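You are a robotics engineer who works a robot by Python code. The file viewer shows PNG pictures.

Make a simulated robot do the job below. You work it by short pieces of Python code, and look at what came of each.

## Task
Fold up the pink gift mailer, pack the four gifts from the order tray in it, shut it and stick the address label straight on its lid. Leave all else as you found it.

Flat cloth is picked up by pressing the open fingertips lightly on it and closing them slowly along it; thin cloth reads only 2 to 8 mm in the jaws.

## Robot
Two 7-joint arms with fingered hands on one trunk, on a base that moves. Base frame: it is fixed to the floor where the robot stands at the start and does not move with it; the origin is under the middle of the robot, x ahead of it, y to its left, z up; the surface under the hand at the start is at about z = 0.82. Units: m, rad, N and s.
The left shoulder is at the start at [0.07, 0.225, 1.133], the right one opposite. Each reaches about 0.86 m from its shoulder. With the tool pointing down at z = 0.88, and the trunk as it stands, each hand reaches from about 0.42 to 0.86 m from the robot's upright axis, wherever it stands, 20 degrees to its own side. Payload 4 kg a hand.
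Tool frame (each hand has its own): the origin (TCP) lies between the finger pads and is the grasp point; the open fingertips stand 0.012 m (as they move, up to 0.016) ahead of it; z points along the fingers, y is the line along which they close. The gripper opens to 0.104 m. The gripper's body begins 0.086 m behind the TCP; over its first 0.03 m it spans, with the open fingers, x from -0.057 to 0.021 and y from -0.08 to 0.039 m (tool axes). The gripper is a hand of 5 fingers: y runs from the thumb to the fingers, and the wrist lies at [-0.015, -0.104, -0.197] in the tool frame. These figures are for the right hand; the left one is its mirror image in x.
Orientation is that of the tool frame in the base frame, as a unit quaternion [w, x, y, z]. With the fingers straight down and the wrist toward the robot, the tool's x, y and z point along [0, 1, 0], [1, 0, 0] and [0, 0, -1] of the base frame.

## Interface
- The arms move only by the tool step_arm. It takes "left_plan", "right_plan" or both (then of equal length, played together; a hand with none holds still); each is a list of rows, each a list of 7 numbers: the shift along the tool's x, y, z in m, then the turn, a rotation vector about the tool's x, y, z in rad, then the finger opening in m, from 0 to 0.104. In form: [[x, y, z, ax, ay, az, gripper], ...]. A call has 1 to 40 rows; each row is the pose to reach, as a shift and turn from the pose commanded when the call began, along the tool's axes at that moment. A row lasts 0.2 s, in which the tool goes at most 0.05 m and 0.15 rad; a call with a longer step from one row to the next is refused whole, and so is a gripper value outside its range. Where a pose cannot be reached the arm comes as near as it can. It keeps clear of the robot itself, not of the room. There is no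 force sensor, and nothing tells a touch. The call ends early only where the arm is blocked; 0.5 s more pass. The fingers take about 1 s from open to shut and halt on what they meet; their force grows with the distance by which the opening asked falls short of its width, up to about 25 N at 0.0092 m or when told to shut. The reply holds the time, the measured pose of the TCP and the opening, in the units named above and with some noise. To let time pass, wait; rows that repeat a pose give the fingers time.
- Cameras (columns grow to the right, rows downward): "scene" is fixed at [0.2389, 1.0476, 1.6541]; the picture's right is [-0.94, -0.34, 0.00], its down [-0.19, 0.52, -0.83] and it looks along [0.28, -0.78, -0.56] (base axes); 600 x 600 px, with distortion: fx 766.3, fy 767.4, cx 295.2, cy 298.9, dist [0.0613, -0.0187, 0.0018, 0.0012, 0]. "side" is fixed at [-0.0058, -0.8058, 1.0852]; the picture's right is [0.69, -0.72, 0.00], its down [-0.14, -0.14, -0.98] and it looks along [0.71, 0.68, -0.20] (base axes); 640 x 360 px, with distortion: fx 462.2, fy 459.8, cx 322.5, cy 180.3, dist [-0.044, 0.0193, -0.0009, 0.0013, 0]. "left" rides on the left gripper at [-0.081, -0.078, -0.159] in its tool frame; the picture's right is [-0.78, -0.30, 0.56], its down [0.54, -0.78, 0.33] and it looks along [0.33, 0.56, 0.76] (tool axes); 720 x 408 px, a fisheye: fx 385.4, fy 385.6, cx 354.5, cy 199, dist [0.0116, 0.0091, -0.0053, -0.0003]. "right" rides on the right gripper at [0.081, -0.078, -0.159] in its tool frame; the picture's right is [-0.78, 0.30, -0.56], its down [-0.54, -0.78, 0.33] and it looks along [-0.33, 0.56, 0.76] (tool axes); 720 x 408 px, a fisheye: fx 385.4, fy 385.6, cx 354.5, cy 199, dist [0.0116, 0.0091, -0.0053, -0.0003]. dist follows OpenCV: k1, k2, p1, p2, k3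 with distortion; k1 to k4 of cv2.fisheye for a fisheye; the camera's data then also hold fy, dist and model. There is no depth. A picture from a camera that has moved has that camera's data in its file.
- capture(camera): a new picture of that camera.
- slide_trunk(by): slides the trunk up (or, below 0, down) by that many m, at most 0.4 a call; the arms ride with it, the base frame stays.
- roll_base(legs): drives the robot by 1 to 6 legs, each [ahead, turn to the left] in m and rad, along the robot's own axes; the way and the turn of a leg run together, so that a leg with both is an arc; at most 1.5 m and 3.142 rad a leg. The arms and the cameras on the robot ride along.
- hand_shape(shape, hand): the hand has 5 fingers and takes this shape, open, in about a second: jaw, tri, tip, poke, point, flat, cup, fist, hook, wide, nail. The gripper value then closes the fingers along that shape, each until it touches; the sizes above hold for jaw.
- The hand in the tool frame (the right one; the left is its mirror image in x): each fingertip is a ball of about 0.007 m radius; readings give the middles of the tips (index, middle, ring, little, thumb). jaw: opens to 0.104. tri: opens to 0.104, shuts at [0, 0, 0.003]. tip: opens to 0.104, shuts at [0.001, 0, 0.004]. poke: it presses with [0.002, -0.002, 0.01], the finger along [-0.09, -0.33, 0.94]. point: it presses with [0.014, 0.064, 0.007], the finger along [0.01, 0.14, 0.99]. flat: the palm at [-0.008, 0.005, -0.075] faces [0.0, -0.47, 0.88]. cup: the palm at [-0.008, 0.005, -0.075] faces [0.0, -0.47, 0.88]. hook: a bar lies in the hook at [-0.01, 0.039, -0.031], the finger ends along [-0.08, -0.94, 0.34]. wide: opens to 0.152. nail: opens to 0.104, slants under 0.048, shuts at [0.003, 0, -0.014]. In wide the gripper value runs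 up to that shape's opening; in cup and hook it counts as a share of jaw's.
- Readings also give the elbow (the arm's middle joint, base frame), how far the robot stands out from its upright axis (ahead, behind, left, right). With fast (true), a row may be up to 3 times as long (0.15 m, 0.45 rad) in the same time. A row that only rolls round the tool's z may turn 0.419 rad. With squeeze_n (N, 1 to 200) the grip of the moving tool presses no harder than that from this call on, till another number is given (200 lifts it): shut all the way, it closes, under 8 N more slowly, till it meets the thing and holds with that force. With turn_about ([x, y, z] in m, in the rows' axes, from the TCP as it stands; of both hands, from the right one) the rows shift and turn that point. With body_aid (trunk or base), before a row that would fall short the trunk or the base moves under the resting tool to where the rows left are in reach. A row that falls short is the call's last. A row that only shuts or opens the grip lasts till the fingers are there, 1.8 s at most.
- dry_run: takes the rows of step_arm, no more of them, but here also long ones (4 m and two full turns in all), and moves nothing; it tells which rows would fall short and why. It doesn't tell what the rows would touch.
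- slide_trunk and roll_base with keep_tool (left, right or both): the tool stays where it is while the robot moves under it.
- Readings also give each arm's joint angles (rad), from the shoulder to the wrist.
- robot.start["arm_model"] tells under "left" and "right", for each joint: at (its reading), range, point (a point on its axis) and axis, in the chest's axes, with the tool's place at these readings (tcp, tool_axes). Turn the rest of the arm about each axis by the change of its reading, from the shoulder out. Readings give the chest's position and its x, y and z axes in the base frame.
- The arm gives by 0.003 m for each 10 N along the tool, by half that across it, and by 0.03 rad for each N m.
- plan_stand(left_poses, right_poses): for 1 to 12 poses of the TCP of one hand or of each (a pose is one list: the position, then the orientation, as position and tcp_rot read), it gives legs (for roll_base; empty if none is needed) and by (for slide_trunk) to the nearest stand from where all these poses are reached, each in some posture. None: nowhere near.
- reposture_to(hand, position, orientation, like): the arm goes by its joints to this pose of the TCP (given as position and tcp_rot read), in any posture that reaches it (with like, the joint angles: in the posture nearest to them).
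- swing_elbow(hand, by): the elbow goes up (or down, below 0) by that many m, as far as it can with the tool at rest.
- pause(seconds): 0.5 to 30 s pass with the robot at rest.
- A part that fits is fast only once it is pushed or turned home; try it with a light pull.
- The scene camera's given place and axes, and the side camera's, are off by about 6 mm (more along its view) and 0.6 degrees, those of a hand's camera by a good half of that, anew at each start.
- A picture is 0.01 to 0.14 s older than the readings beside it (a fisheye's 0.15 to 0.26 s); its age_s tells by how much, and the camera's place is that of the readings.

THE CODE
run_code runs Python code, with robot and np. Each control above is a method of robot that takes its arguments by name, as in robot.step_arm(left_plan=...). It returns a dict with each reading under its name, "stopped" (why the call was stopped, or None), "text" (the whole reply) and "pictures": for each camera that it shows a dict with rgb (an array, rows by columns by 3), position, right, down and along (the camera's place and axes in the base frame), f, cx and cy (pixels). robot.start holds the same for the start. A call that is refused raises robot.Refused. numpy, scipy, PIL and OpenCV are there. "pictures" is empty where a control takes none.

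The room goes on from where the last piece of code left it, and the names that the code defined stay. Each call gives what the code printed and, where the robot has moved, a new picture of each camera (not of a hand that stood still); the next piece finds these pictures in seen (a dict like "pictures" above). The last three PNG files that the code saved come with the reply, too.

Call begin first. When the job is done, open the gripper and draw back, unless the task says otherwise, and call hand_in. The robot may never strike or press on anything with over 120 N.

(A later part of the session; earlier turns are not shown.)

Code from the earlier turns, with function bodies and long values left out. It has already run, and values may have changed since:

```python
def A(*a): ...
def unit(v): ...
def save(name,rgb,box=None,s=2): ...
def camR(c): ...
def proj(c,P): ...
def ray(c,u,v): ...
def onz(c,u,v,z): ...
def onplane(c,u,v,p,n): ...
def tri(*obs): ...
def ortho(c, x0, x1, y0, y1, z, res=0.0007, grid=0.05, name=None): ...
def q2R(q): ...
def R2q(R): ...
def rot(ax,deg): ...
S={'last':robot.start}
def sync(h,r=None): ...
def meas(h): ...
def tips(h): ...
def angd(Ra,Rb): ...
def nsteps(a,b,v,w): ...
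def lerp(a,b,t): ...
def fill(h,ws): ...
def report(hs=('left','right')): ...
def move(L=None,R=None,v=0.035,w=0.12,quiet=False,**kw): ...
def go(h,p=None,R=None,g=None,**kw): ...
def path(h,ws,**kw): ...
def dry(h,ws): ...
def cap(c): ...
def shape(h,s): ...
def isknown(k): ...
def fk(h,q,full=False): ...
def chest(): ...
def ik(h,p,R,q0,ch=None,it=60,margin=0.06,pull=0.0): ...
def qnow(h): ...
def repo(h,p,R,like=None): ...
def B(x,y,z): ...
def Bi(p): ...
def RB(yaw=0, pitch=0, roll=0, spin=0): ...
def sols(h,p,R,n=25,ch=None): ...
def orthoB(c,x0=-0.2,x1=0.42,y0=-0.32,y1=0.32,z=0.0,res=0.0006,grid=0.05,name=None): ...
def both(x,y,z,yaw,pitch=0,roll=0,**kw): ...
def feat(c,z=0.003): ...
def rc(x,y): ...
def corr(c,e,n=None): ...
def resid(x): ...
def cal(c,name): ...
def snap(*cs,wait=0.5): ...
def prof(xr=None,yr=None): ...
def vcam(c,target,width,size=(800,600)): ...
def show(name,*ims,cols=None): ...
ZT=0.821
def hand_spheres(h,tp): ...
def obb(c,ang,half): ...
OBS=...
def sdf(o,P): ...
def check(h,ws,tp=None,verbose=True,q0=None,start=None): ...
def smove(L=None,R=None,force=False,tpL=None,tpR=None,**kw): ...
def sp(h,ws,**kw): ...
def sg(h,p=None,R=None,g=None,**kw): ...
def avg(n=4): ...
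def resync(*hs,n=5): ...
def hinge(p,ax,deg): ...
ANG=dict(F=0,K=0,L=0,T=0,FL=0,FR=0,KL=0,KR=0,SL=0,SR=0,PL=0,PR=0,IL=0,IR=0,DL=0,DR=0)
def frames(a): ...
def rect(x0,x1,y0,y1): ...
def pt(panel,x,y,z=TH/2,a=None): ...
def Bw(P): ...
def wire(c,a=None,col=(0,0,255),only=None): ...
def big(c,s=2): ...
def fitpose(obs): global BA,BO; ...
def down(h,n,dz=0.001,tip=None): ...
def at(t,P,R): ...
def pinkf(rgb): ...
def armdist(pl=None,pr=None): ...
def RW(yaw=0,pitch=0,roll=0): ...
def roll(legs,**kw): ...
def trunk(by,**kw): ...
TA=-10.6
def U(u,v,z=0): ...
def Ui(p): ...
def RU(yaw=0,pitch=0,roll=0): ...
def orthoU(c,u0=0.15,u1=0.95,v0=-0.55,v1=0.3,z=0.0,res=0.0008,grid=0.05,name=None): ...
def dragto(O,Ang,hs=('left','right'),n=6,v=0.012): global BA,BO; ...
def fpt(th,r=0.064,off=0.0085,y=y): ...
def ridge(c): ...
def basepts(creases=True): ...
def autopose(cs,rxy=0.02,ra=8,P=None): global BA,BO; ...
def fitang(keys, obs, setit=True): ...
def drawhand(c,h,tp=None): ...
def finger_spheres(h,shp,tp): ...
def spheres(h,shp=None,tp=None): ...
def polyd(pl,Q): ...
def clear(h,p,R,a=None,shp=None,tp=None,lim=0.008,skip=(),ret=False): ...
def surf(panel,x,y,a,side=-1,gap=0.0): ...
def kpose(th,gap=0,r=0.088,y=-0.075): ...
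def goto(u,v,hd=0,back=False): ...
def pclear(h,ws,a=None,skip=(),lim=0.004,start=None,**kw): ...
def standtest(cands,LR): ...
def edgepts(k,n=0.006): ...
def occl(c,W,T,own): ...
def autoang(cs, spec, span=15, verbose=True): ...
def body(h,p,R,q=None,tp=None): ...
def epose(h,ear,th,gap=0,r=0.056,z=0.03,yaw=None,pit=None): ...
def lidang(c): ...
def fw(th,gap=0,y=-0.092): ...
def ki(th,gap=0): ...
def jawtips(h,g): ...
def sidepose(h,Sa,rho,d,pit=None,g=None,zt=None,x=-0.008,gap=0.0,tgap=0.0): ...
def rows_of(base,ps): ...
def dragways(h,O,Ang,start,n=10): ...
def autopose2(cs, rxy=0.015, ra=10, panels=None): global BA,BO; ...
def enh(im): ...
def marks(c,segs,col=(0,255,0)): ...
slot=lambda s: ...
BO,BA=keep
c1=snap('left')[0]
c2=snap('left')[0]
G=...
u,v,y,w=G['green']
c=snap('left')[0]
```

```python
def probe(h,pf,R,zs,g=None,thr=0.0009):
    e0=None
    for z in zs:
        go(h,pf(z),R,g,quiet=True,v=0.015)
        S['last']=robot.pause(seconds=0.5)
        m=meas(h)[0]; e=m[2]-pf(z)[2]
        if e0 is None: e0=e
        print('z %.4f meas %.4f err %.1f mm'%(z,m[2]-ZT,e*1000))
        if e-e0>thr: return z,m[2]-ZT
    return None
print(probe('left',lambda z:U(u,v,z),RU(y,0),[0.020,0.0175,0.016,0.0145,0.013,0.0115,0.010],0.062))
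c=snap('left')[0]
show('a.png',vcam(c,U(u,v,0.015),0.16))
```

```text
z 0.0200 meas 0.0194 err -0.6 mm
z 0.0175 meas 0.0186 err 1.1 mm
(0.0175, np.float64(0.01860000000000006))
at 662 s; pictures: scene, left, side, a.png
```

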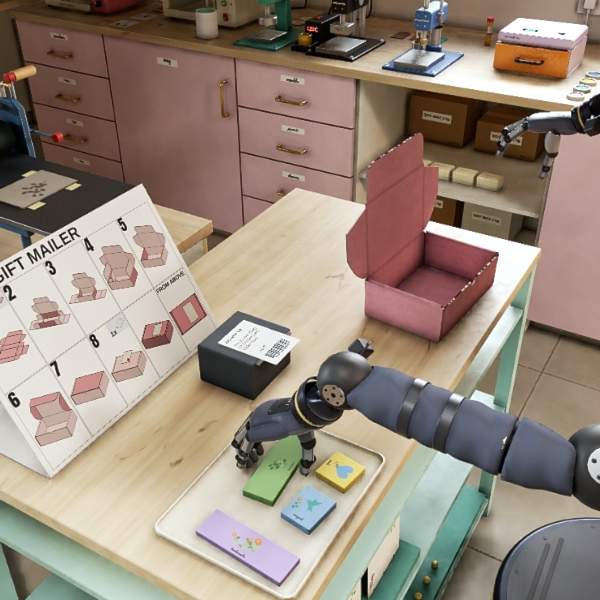

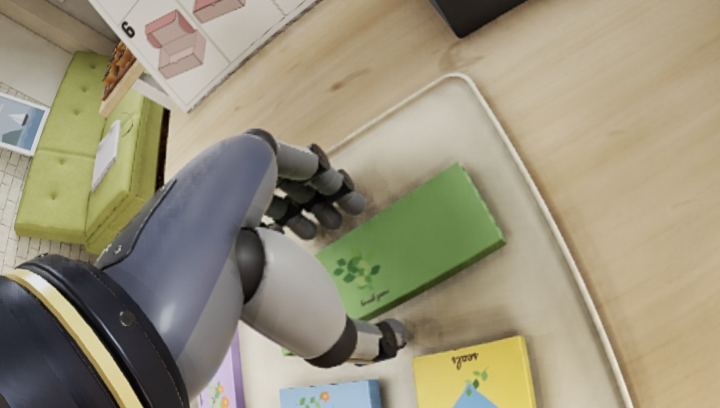

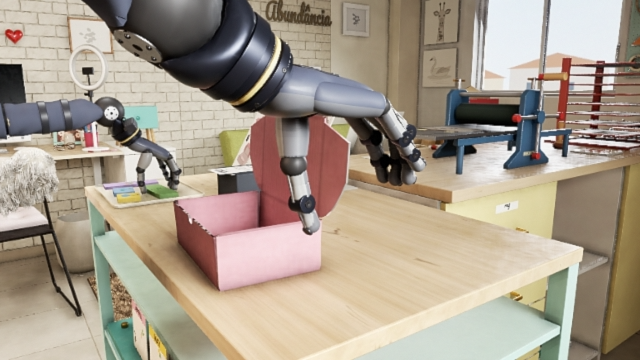

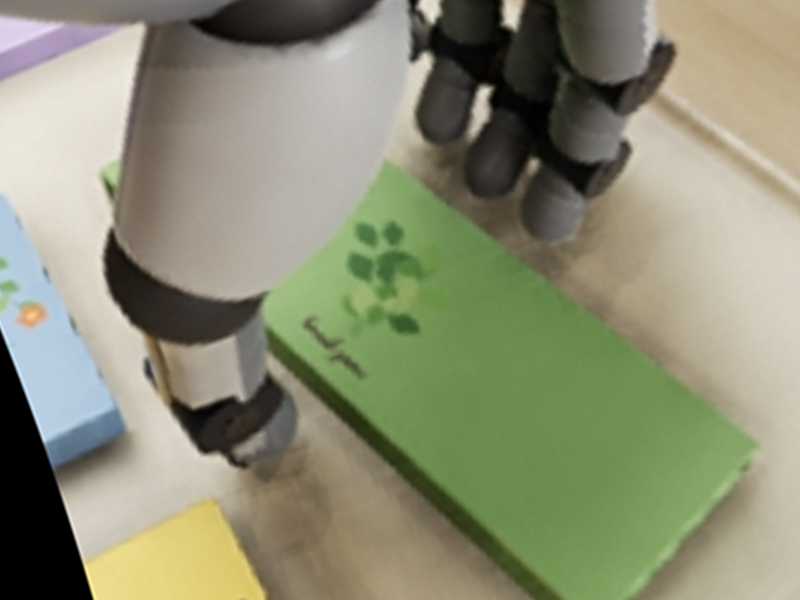

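```python
print(probe('left',lambda z:U(u,v,z),RU(y,0),[0.016,0.0145,0.013,0.0115],0.062,thr=0.0015))
print(tips('left'))
```

```text
z 0.0160 meas 0.0173 err 1.3 mm
z 0.0145 meas 0.0155 err 1.0 mm
z 0.0130 meas 0.0146 err 1.6 mm
z 0.0115 meas 0.0143 err 2.8 mm
(0.0115, np.float64(0.01430000000000009))
[[0.5704 0.2834 0.832 ]
 [0.5725 0.3007 0.8311]
 [0.5748 0.3166 0.8348]
 [0.5783 0.3311 0.848 ]
 [0.4951 0.2981 0.8315]]
at 666 s; pictures: scene, left, side
```

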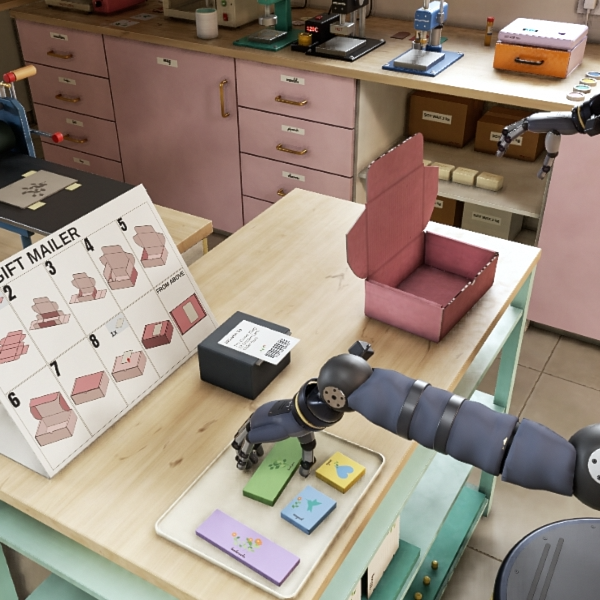

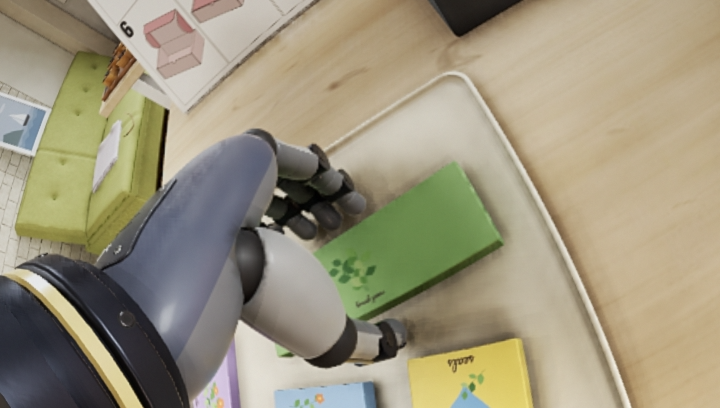

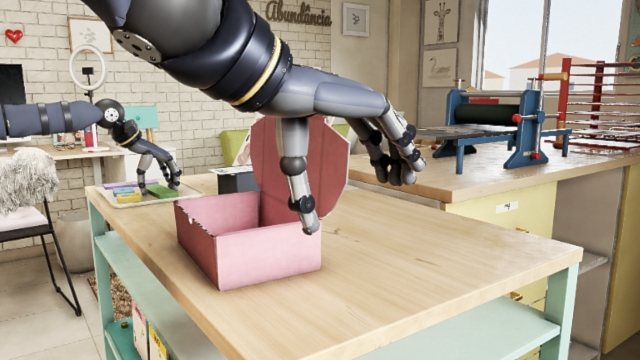

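```python
go('left',U(u,v,0.0145),RU(y,0),0.062,quiet=False)
go('left',None,None,0.03,squeeze_n=10)
print(tips('left')-A(0,0,ZT))
go('left',U(u,v,0.06),RU(y,0),0.03,v=0.012)
c=snap('left')[0]
show('a.png',vcam(c,U(u,v,0.06),0.18))
```

```text
left at [0.5322 0.293  0.8358] err [ 0.2475 -0.963   0.3   ] mm 0.3 deg gap 0.0615 q [ 0.11  0.76 -0.05  1.53  0.71 -0.98  0.09]
left at [0.532  0.2935 0.8357] err [ 0.0475 -0.463   0.2   ] mm 0.3 deg gap 0.0435 q [ 0.12  0.76 -0.05  1.53  0.71 -0.98  0.09]
[[0.5602 0.2849 0.0106]
 [0.5622 0.3011 0.0102]
 [0.5638 0.3169 0.0147]
 [0.5609 0.333  0.0266]
 [0.5027 0.2955 0.012 ]]
left at [0.533  0.2927 0.8822] err [ 1.0475 -1.263   1.2   ] mm 0.3 deg gap 0.043 q [ 0.13  0.81 -0.02  1.63  0.74 -1.08  0.13]
at 670 s; pictures: scene, left, side, a.png
```

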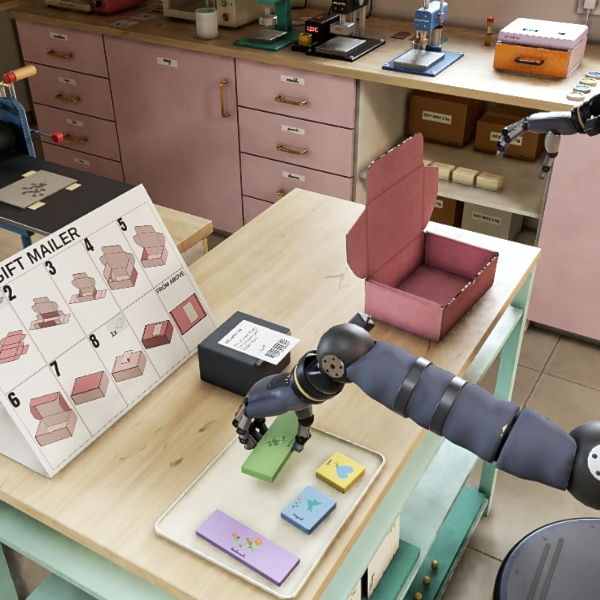

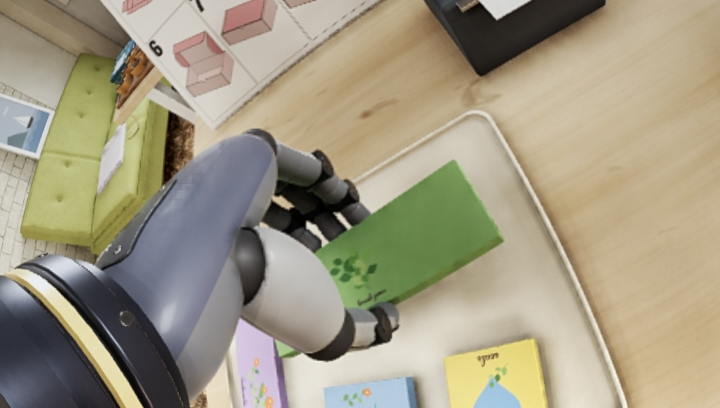

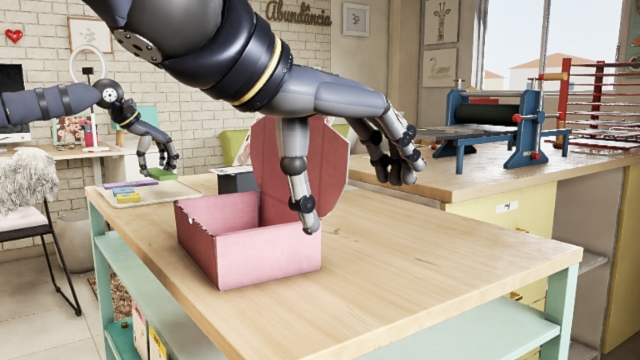

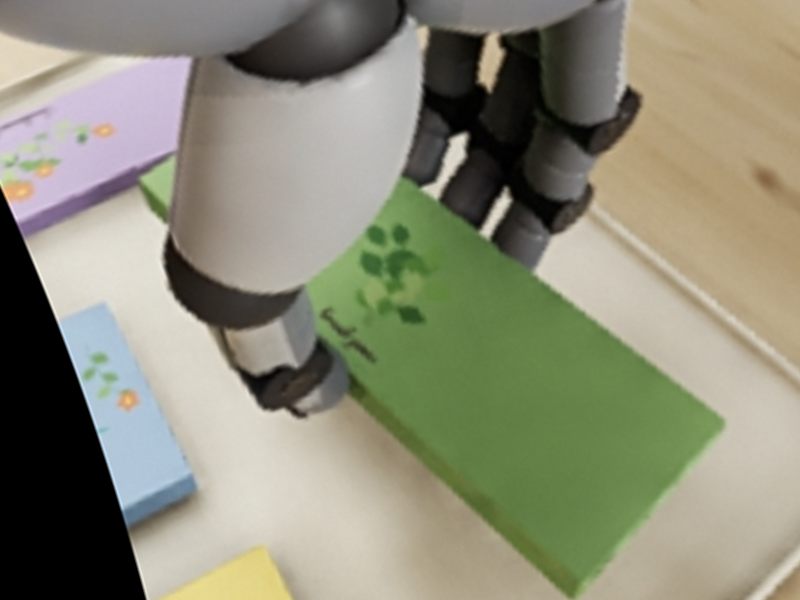

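```python
ws=[(U(0.42,0.387,0.13),RU(y,0),0.03),(B(-0.01,0.25,0.125),RB(0,0),0.03),(B(-0.005,0,0.125),RB(0,0),0.03)]
print(pclear('left',ws,a=ANG))
sp('left',ws,v=0.025)
c,cs=snap('left','scene')
show('a.png',wire(c,ANG))
print(clear('left',B(0.014,0,0.015),RB(0,0),ANG,tp=jawtips('left',0.058)))
```

```text
9
left at [ 0.4112 -0.2233  0.9502] err [ 0.5068 -1.508   4.2   ] mm 0.2 deg gap 0.0414 q [ 0.65 -0.01 -0.97  1.74  0.04 -1.7   0.88]
[(1.0, 'base', 'tip1'), (4.0, 'table', 'tip1'), (7.1, 'K', 'f1pip')]
at 676 s; pictures: scene, left, side, a.png
```

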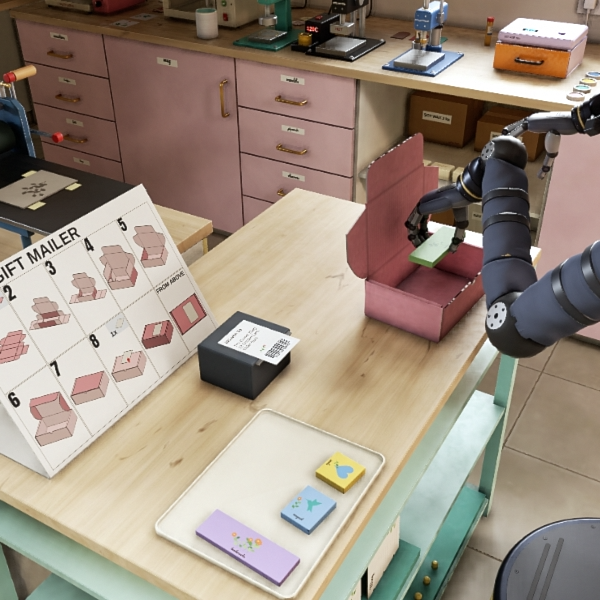

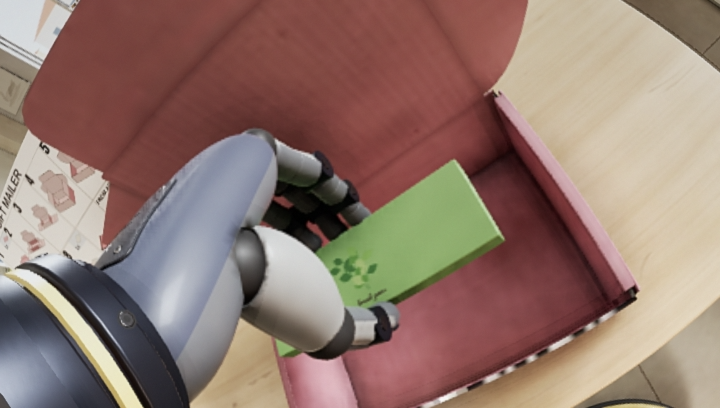

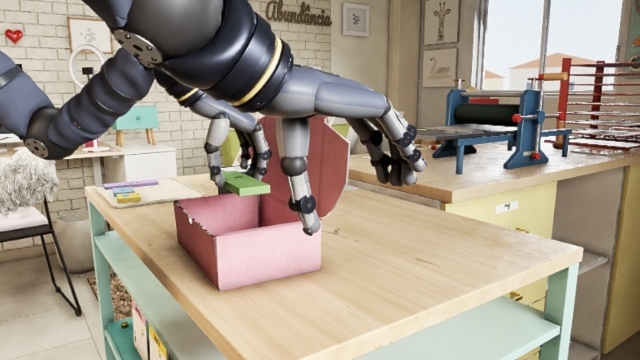

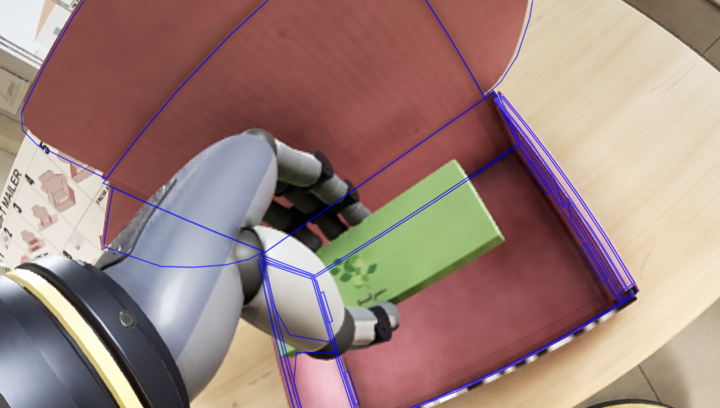

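```python
sp('left',[(B(0.008,0,0.09),RB(0,0),0.03),(B(0.014,0,0.028),RB(0,0),0.03)],v=0.02)
S['last']=robot.pause(seconds=0.5); m=Bi(meas('left')[0]); print(m)
dz=m[2]-0.028
go('left',B(0.014,0,0.0145-dz),RB(0,0),0.03,v=0.008)
S['last']=robot.pause(seconds=0.5); print(Bi(meas('left')[0]))
go('left',None,None,0.058)
go('left',B(0.012,0,0.035),RB(0,0),0.058,v=0.012)
c=snap('left')[0]
orthoB(c,-0.1,0.1,-0.14,0.14,z=0.013,res=0.0004,name='a.png')
```

```text
left at [ 0.4286 -0.2286  0.8504] err [-0.369 -1.612  1.4  ] mm 0.2 deg gap 0.0419 q [ 0.57  0.01 -1.02  1.51 -0.02 -1.4   0.93]
[ 0.014  -0.0014  0.0299]
left at [ 0.4293 -0.2286  0.8366] err [ 0.331 -1.612  3.   ] mm 0.2 deg gap 0.0421 q [ 0.56  0.01 -1.03  1.47 -0.03 -1.36  0.94]
[ 0.014  -0.0011  0.0145]
left at [ 0.4286 -0.2282  0.8354] err [-0.369 -1.212  1.8  ] mm 0.2 deg gap 0.0577 q [ 0.56  0.01 -1.03  1.48 -0.04 -1.36  0.94]
left at [ 0.4268 -0.2277  0.8592] err [-0.2452 -1.2589  3.2   ] mm 0.2 deg gap 0.0578 q [ 0.57  0.01 -1.01  1.53 -0.02 -1.42  0.92]
at 682 s; pictures: scene, left, side, a.png
```

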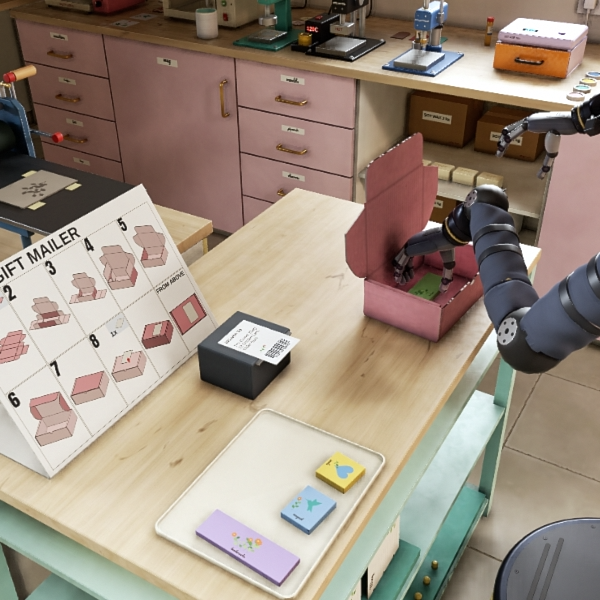

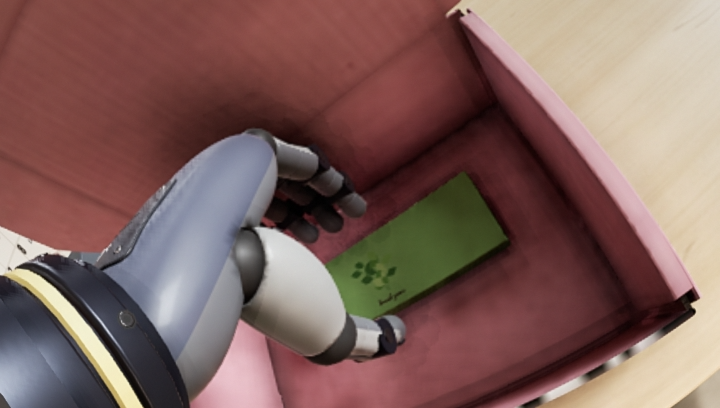

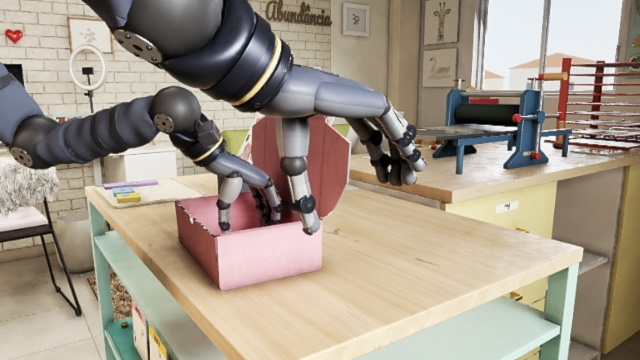

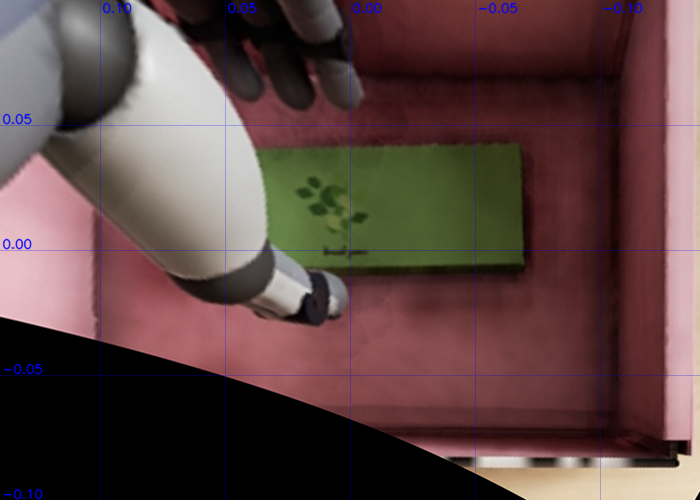

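```python
autopose2([c],0.005,2,panels=['base','F','SL','SR','K','L']); print(Ui(BO),BA-TA)
go('left',B(-0.005,-0.002,0.035),RB(0,0),0.015,v=0.02)
ws=[(B(-0.030,-0.002,0.033),RB(0,0),0.015),(B(-0.030,-0.002,0.0135),RB(0,0),0.015),(B(0.002,-0.002,0.0135),RB(0,0),0.015)]
print(pclear('left',ws,a=ANG,skip=('base','table')))
path('left',ws[:2],v=0.012)
print(Bi(meas('left')[0]))
path('left',ws[2:],v=0.008)
c=snap('left')[0]; print(Bi(meas('left')[0]))
orthoB(c,-0.1,0.1,-0.14,0.14,z=0.013,res=0.0004,name='a.png')
```

```text
pose moved [-1.4 -1.1] mm -0.4 deg score 0.76 (median 0.49) u,v [ 0.448  -0.1438] rel table -5.7
[ 0.448  -0.1438  0.    ] -5.7034797357390286
left at [ 0.4095 -0.2257  0.8581] err [ 0.9762 -1.3858  2.1   ] mm 0.3 deg gap 0.0231 q [ 0.54  0.02 -1.03  1.59 -0.04 -1.46  0.93]
left near: [(('F', 'thenar'), (-0.6, 1)), (('base', 'tip4'), (0.0, 1)), (('F', 'thmp'), (1.2, 1)), (('table', 'tip4'), (3.0, 1))]
-0.6
left at [ 0.3838 -0.2187  0.8393] err [-0.7291 -1.404   4.8   ] mm 0.4 deg gap 0.0163 q [ 0.48  0.05 -1.07  1.63 -0.09 -1.44  0.98]
[-0.0303 -0.0036  0.0183]
left at [ 0.4168 -0.2271  0.8381] err [ 1.5577 -0.8208  3.6   ] mm 0.1 deg gap 0.0167 q [ 0.53  0.02 -1.04  1.52 -0.05 -1.39  0.94]
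[ 0.0038 -0.0023  0.0167]
at 687 s; pictures: scene, left, side, a.png
```

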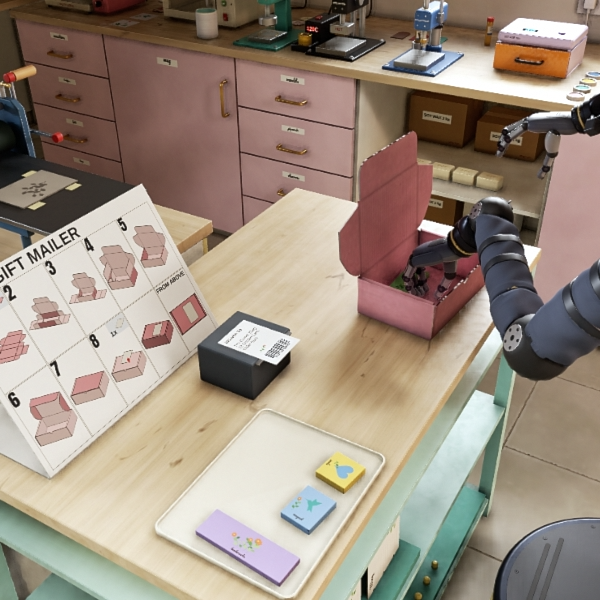

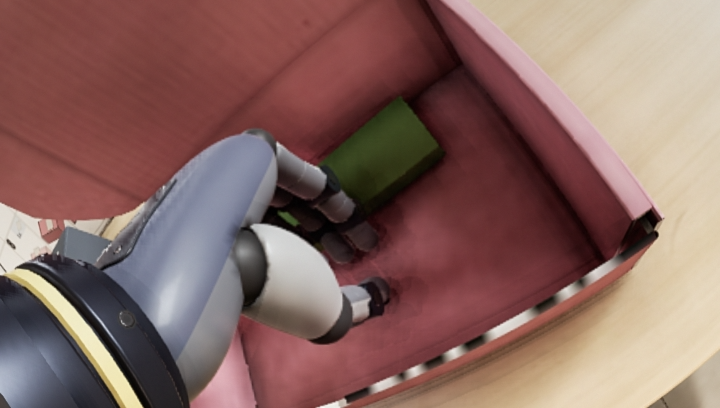

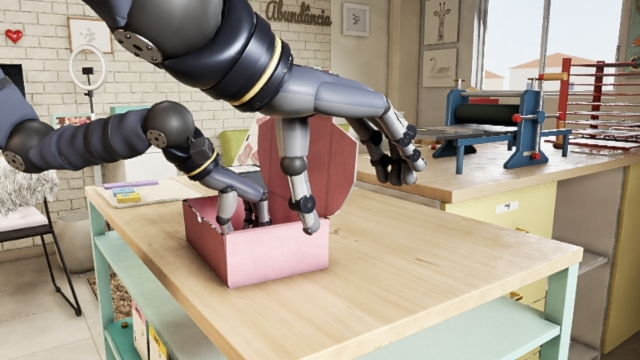

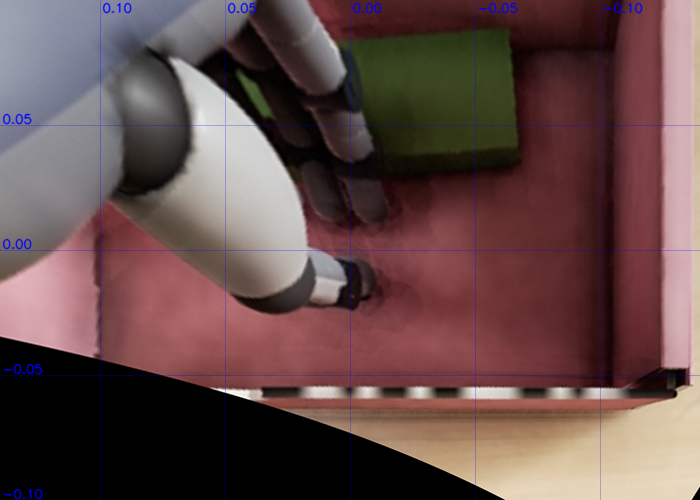

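```python
path('left',[(B(-0.004,-0.002,0.02),RB(0,0),0.015),(B(0.004,-0.002,0.06),RB(0,0),0.015),(B(0.0,0.03,0.13),RB(0,0),0.06)],v=0.015)
c,cs,cd=snap('left','scene','side')
autopose2([c,cs],0.025,4,panels=['base','F','SL','SR','K','L']); print(Ui(BO),BA-TA)
show('b.png',wire(c,ANG))
orthoB(c,-0.1,0.1,-0.14,0.14,z=0.013,res=0.0004,name='a.png')
```

```text
left at [ 0.4224 -0.1968  0.9536] err [ 0.094  -1.7954  2.6   ] mm 0.3 deg gap 0.0579 q [ 0.64  0.05 -0.92  1.8   0.08 -1.69  0.84]
pose moved [17.3  0.6] mm 0.1 deg score 3.40 (median 1.57) u,v [ 0.4653 -0.145 ] rel table -5.6
[ 0.4653 -0.145   0.    ] -5.6382412230623675
at 690 s; pictures: scene, left, side, b.png, a.png
```

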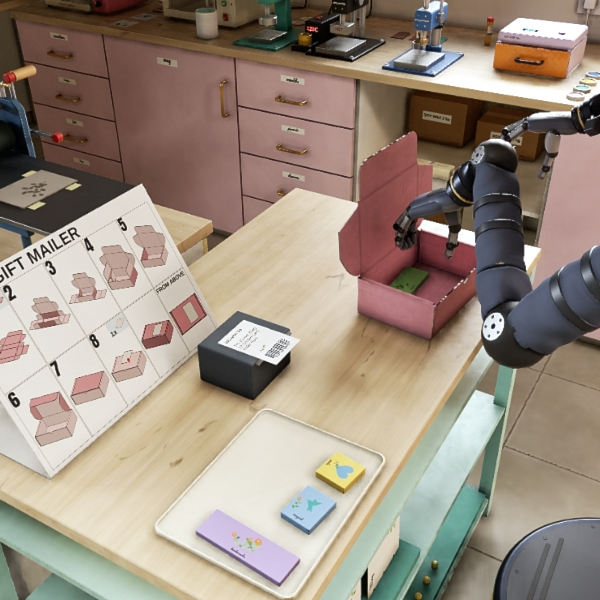

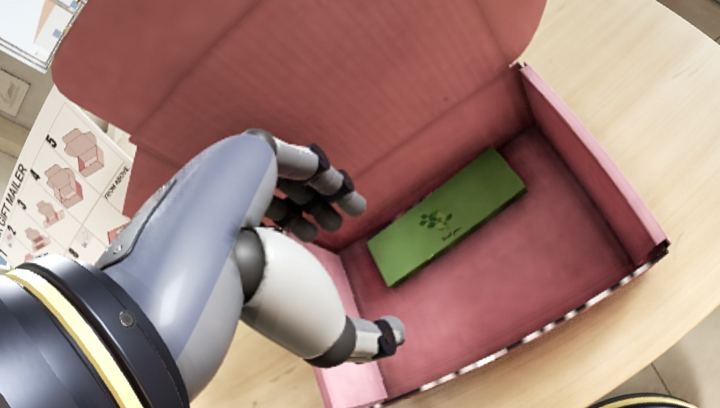

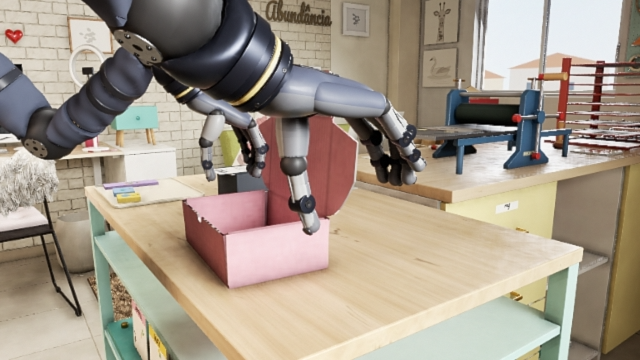

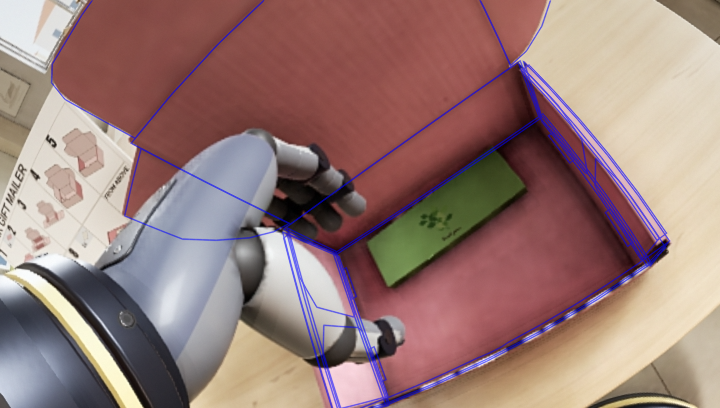

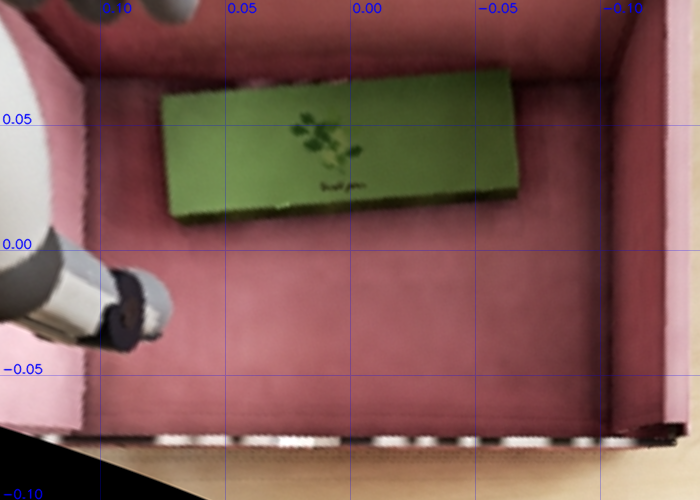

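```python
u,v,y,w=G['purple']
ws=[(B(-0.01,0.25,0.13),RB(0,0),0.06),(U(0.42,0.40,0.13),RU(30,0),0.06),(U(0.465,0.52,0.08),RU(y,0),0.058)]
print(pclear('left',ws,a=ANG))
sp('left',ws)
c=snap('left')[0]; print(Ui(meas('left')[0]))
orthoU(c,0.33,0.58,0.45,0.62,z=0.012,res=0.0003,grid=0.01,name='a.png')
```

```text
9
left at [0.5526 0.4259 0.9007] err [-0.1196  0.311  -0.3   ] mm 0.4 deg gap 0.0574 q [ 0.49  0.78 -0.21  1.3   0.16 -1.6   1.36]
[0.4647 0.52   0.08  ]
at 695 s; pictures: scene, left, side, a.png
```

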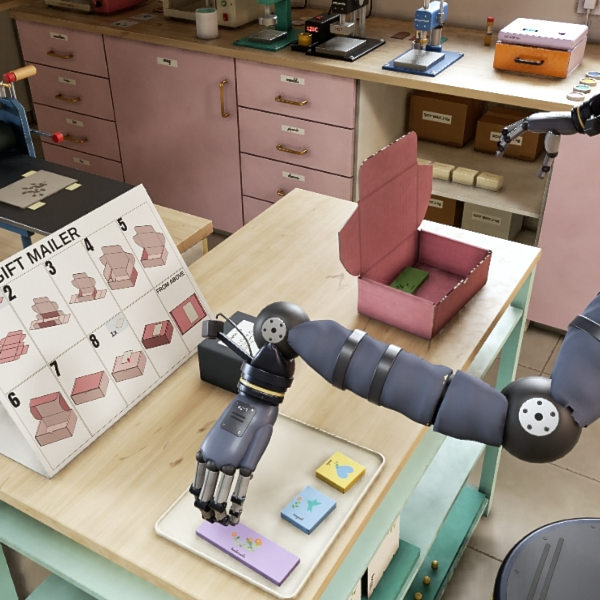

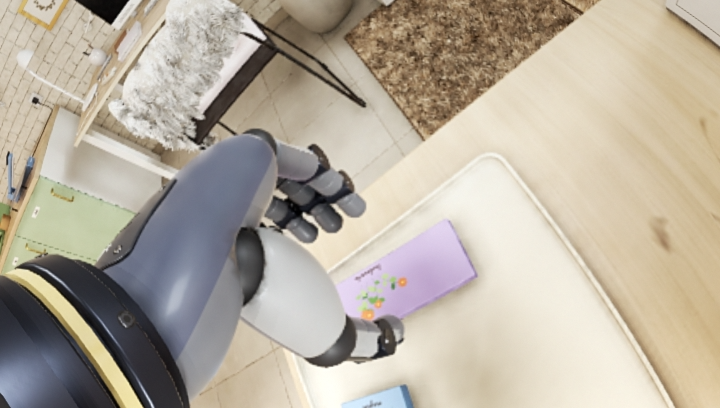

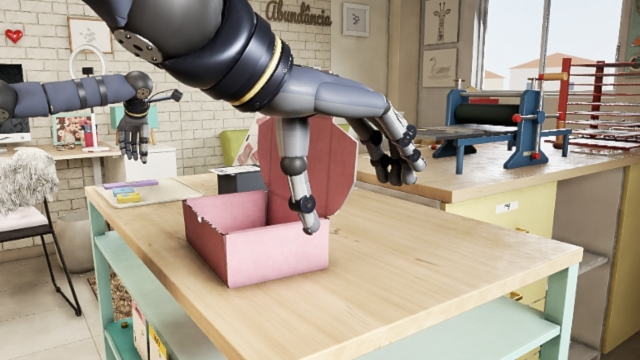

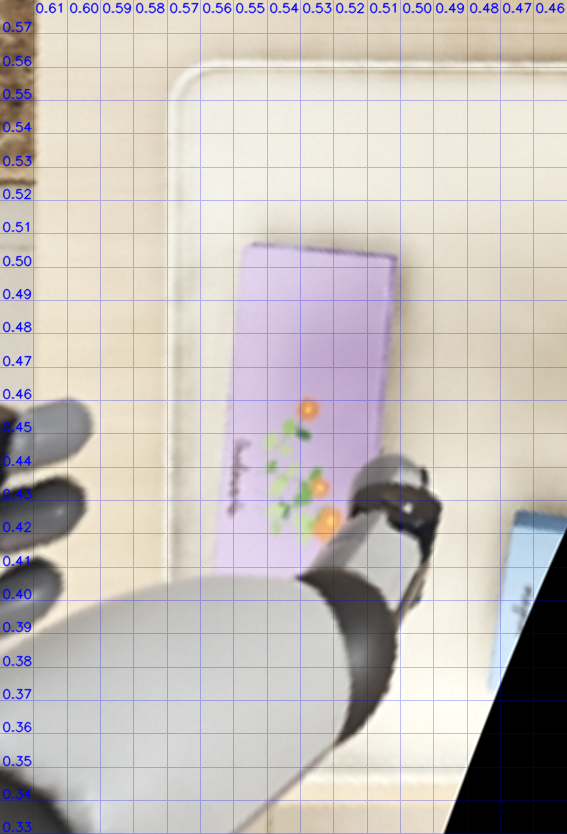

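```python
pu=lambda z:U(0.465,0.5222,z)
go('left',pu(0.03),RU(y,0),0.058,v=0.02)
S['last']=robot.pause(seconds=0.5); print(Ui(tips('left')))
print(probe('left',pu,RU(y,0),[0.024,0.020,0.017,0.0147],0.058,thr=0.002))
print(Ui(tips('left')))
c=snap('left')[0]
show('a.png',vcam(c,pu(0.012),0.16))
```

```text
left at [0.5529 0.4273 0.8487] err [-0.2243 -0.4515 -2.3   ] mm 0.4 deg gap 0.0574 q [ 0.47  0.74 -0.25  1.18  0.14 -1.47  1.4 ]
[[0.4743 0.5563 0.0254]
 [0.4571 0.5576 0.0254]
 [0.4417 0.5607 0.0293]
 [0.4254 0.563  0.0416]
 [0.4617 0.4841 0.0261]]
z 0.0240 meas 0.0240 err 0.0 mm
z 0.0200 meas 0.0196 err -0.4 mm
z 0.0170 meas 0.0184 err 1.4 mm
z 0.0147 meas 0.0155 err 0.8 mm
None
[[0.475  0.5566 0.0119]
 [0.4579 0.558  0.0119]
 [0.4424 0.561  0.0158]
 [0.4261 0.5634 0.0281]
 [0.4625 0.4845 0.0126]]
at 702 s; pictures: scene, left, side, a.png
```

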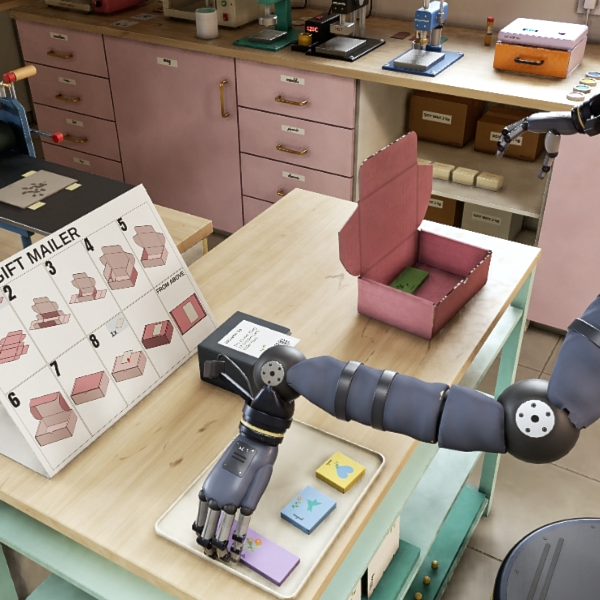

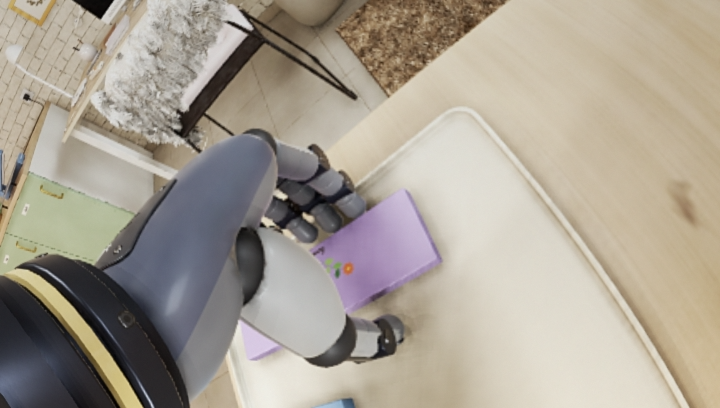

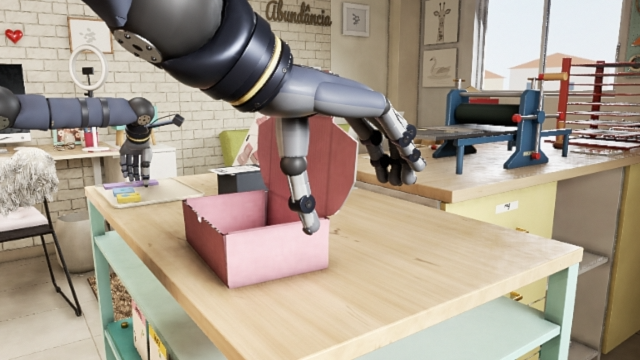

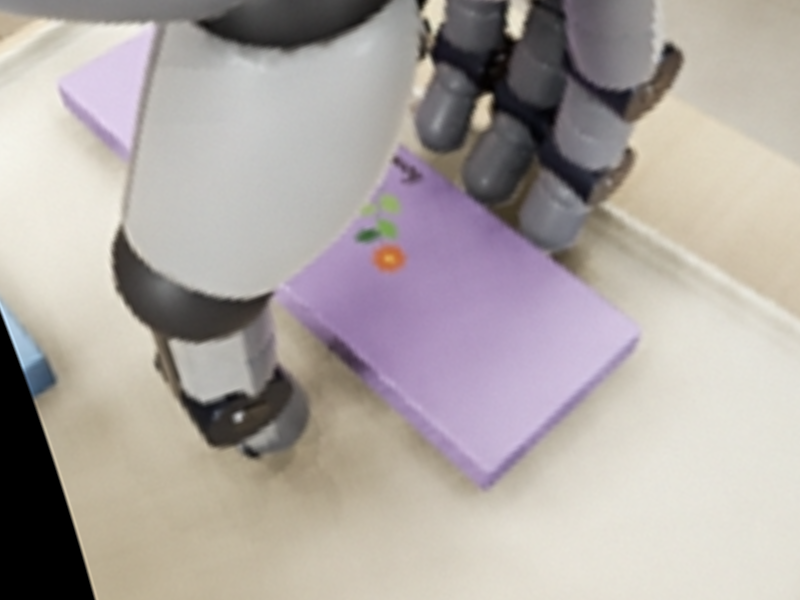

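```python
go('left',pu(0.0135),RU(y,0),0.058,v=0.01)
go('left',U(0.4645,0.5135,0.0140),RU(y,0),0.058,v=0.004)
print(Ui(tips('left')))
go('left',U(0.4648,0.5170,0.0150),RU(y,0),0.058,v=0.005)
go('left',U(0.440,0.5190,0.0150),RU(y,0),0.058,v=0.01)
c=snap('left')[0]
show('a.png',vcam(c,pu(0.012),0.18))
print(Ui(tips('left')))
orthoU(c,0.33,0.58,0.45,0.62,z=0.012,res=0.0003,grid=0.01,name='b.png')
```

```text
left at [0.5548 0.4261 0.8351] err [ 1.6757 -1.6515  0.6   ] mm 0.4 deg gap 0.0575 q [ 0.47  0.72 -0.26  1.14  0.12 -1.43  1.41]
left at [0.5521 0.4172 0.8368] err [ 1.0675 -2.0919  1.8   ] mm 0.3 deg gap 0.0574 q [ 0.45  0.72 -0.26  1.18  0.12 -1.45  1.43]
[[0.4748 0.5473 0.0125]
 [0.4594 0.5497 0.0114]
 [0.4424 0.5513 0.0159]
 [0.426  0.5536 0.028 ]
 [0.4625 0.4747 0.0129]]
left at [0.5523 0.4193 0.8367] err [ 0.3288 -3.377   0.7   ] mm 0.4 deg gap 0.0561 q [ 0.46  0.72 -0.26  1.17  0.12 -1.45  1.42]
left at [0.529  0.4274 0.8361] err [ 1.0377 -1.8049  0.1   ] mm 0.4 deg gap 0.057 q [ 0.36  0.76 -0.21  1.27  0.15 -1.47  1.44]
[[0.4501 0.5529 0.0116]
 [0.4349 0.5535 0.0103]
 [0.4178 0.5569 0.015 ]
 [0.4014 0.5593 0.0272]
 [0.4378 0.4803 0.0124]]
at 706 s; pictures: scene, left, side, a.png, b.png
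```

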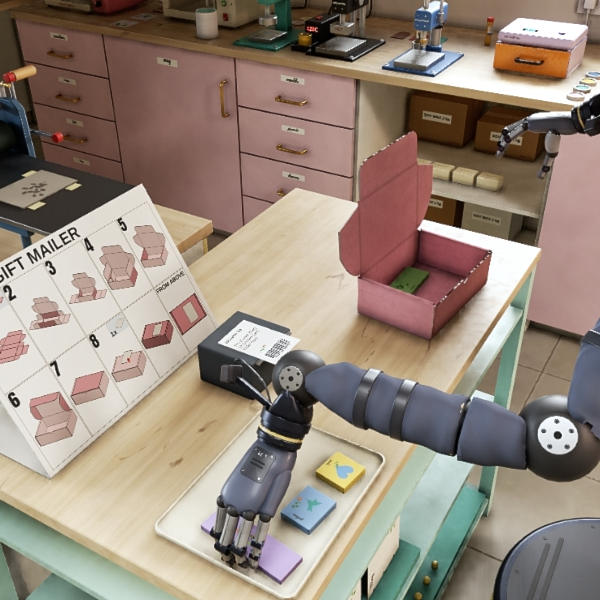

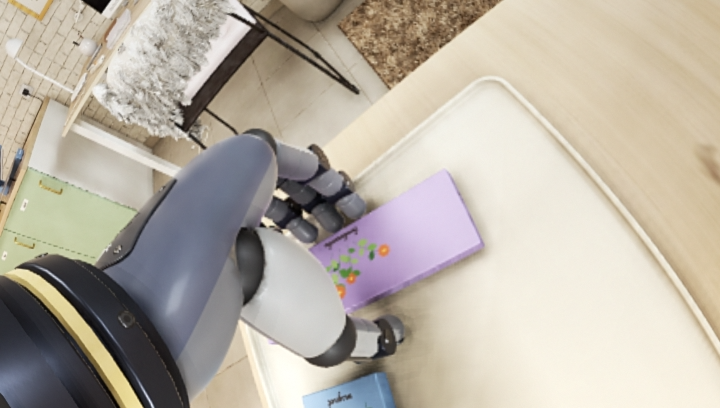

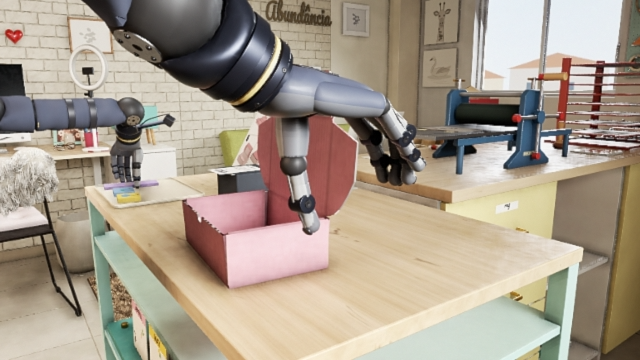

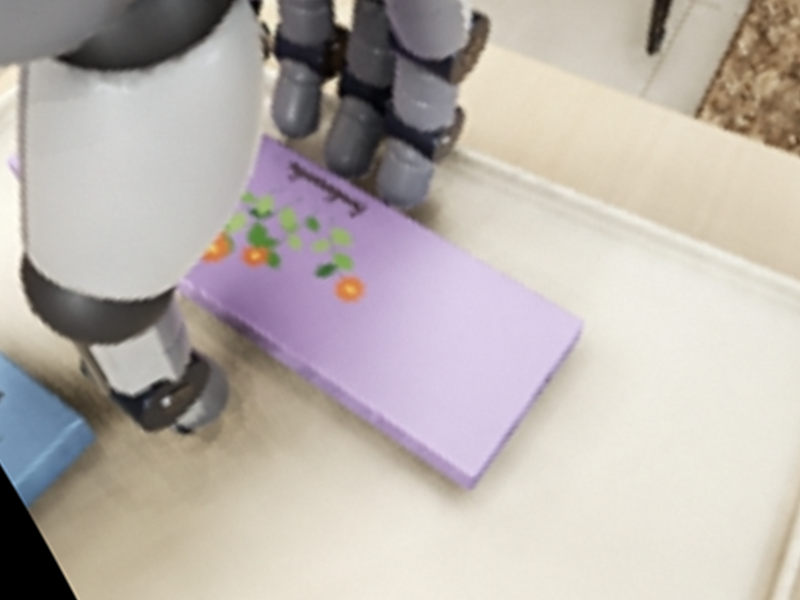

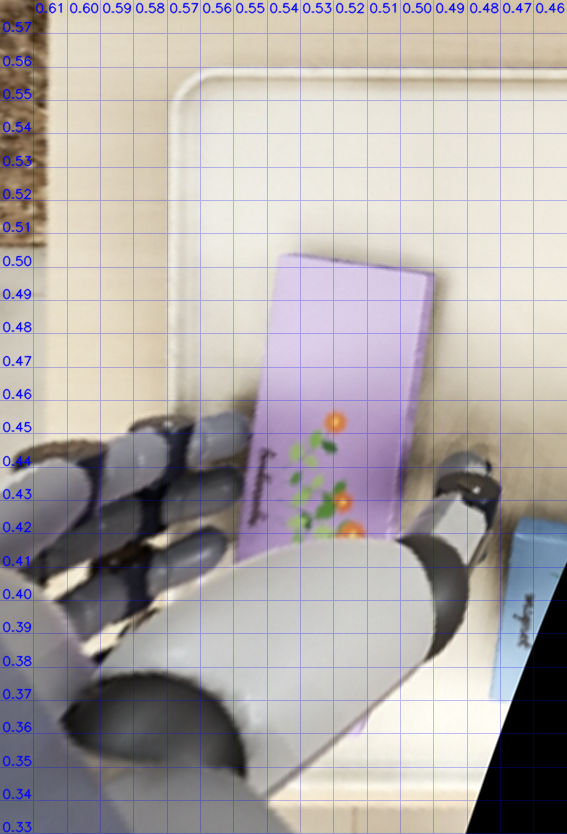

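```python
go('left',U(0.440,0.5215,0.0140),RU(83,0),0.058,v=0.01)
go('left',None,None,0.03,squeeze_n=10)
print(Ui(tips('left')))
go('left',U(0.440,0.52,0.06),RU(83,0),0.03,v=0.012)
c=snap('left')[0]
show('a.png',vcam(c,U(0.44,0.52,0.06),0.18))
```

```text
left at [0.5294 0.4308 0.8354] err [ 0.9778 -0.8622  0.4   ] mm 0.2 deg gap 0.0569 q [ 0.35  0.77 -0.21  1.27  0.16 -1.44  1.41]
left at [0.5295 0.4304 0.8357] err [ 1.0778 -1.2622  0.7   ] mm 0.2 deg gap 0.0407 q [ 0.35  0.77 -0.21  1.27  0.16 -1.44  1.41]
[[0.4512 0.5473 0.0113]
 [0.4333 0.5496 0.0105]
 [0.4165 0.5507 0.0144]
 [0.4028 0.551  0.0263]
 [0.4378 0.494  0.0119]]
left at [0.5282 0.4294 0.8801] err [ 0.0537 -0.7878 -0.9   ] mm 0.2 deg gap 0.0401 q [ 0.36  0.83 -0.19  1.38  0.21 -1.55  1.39]
at 709 s; pictures: scene, left, side, a.png
```

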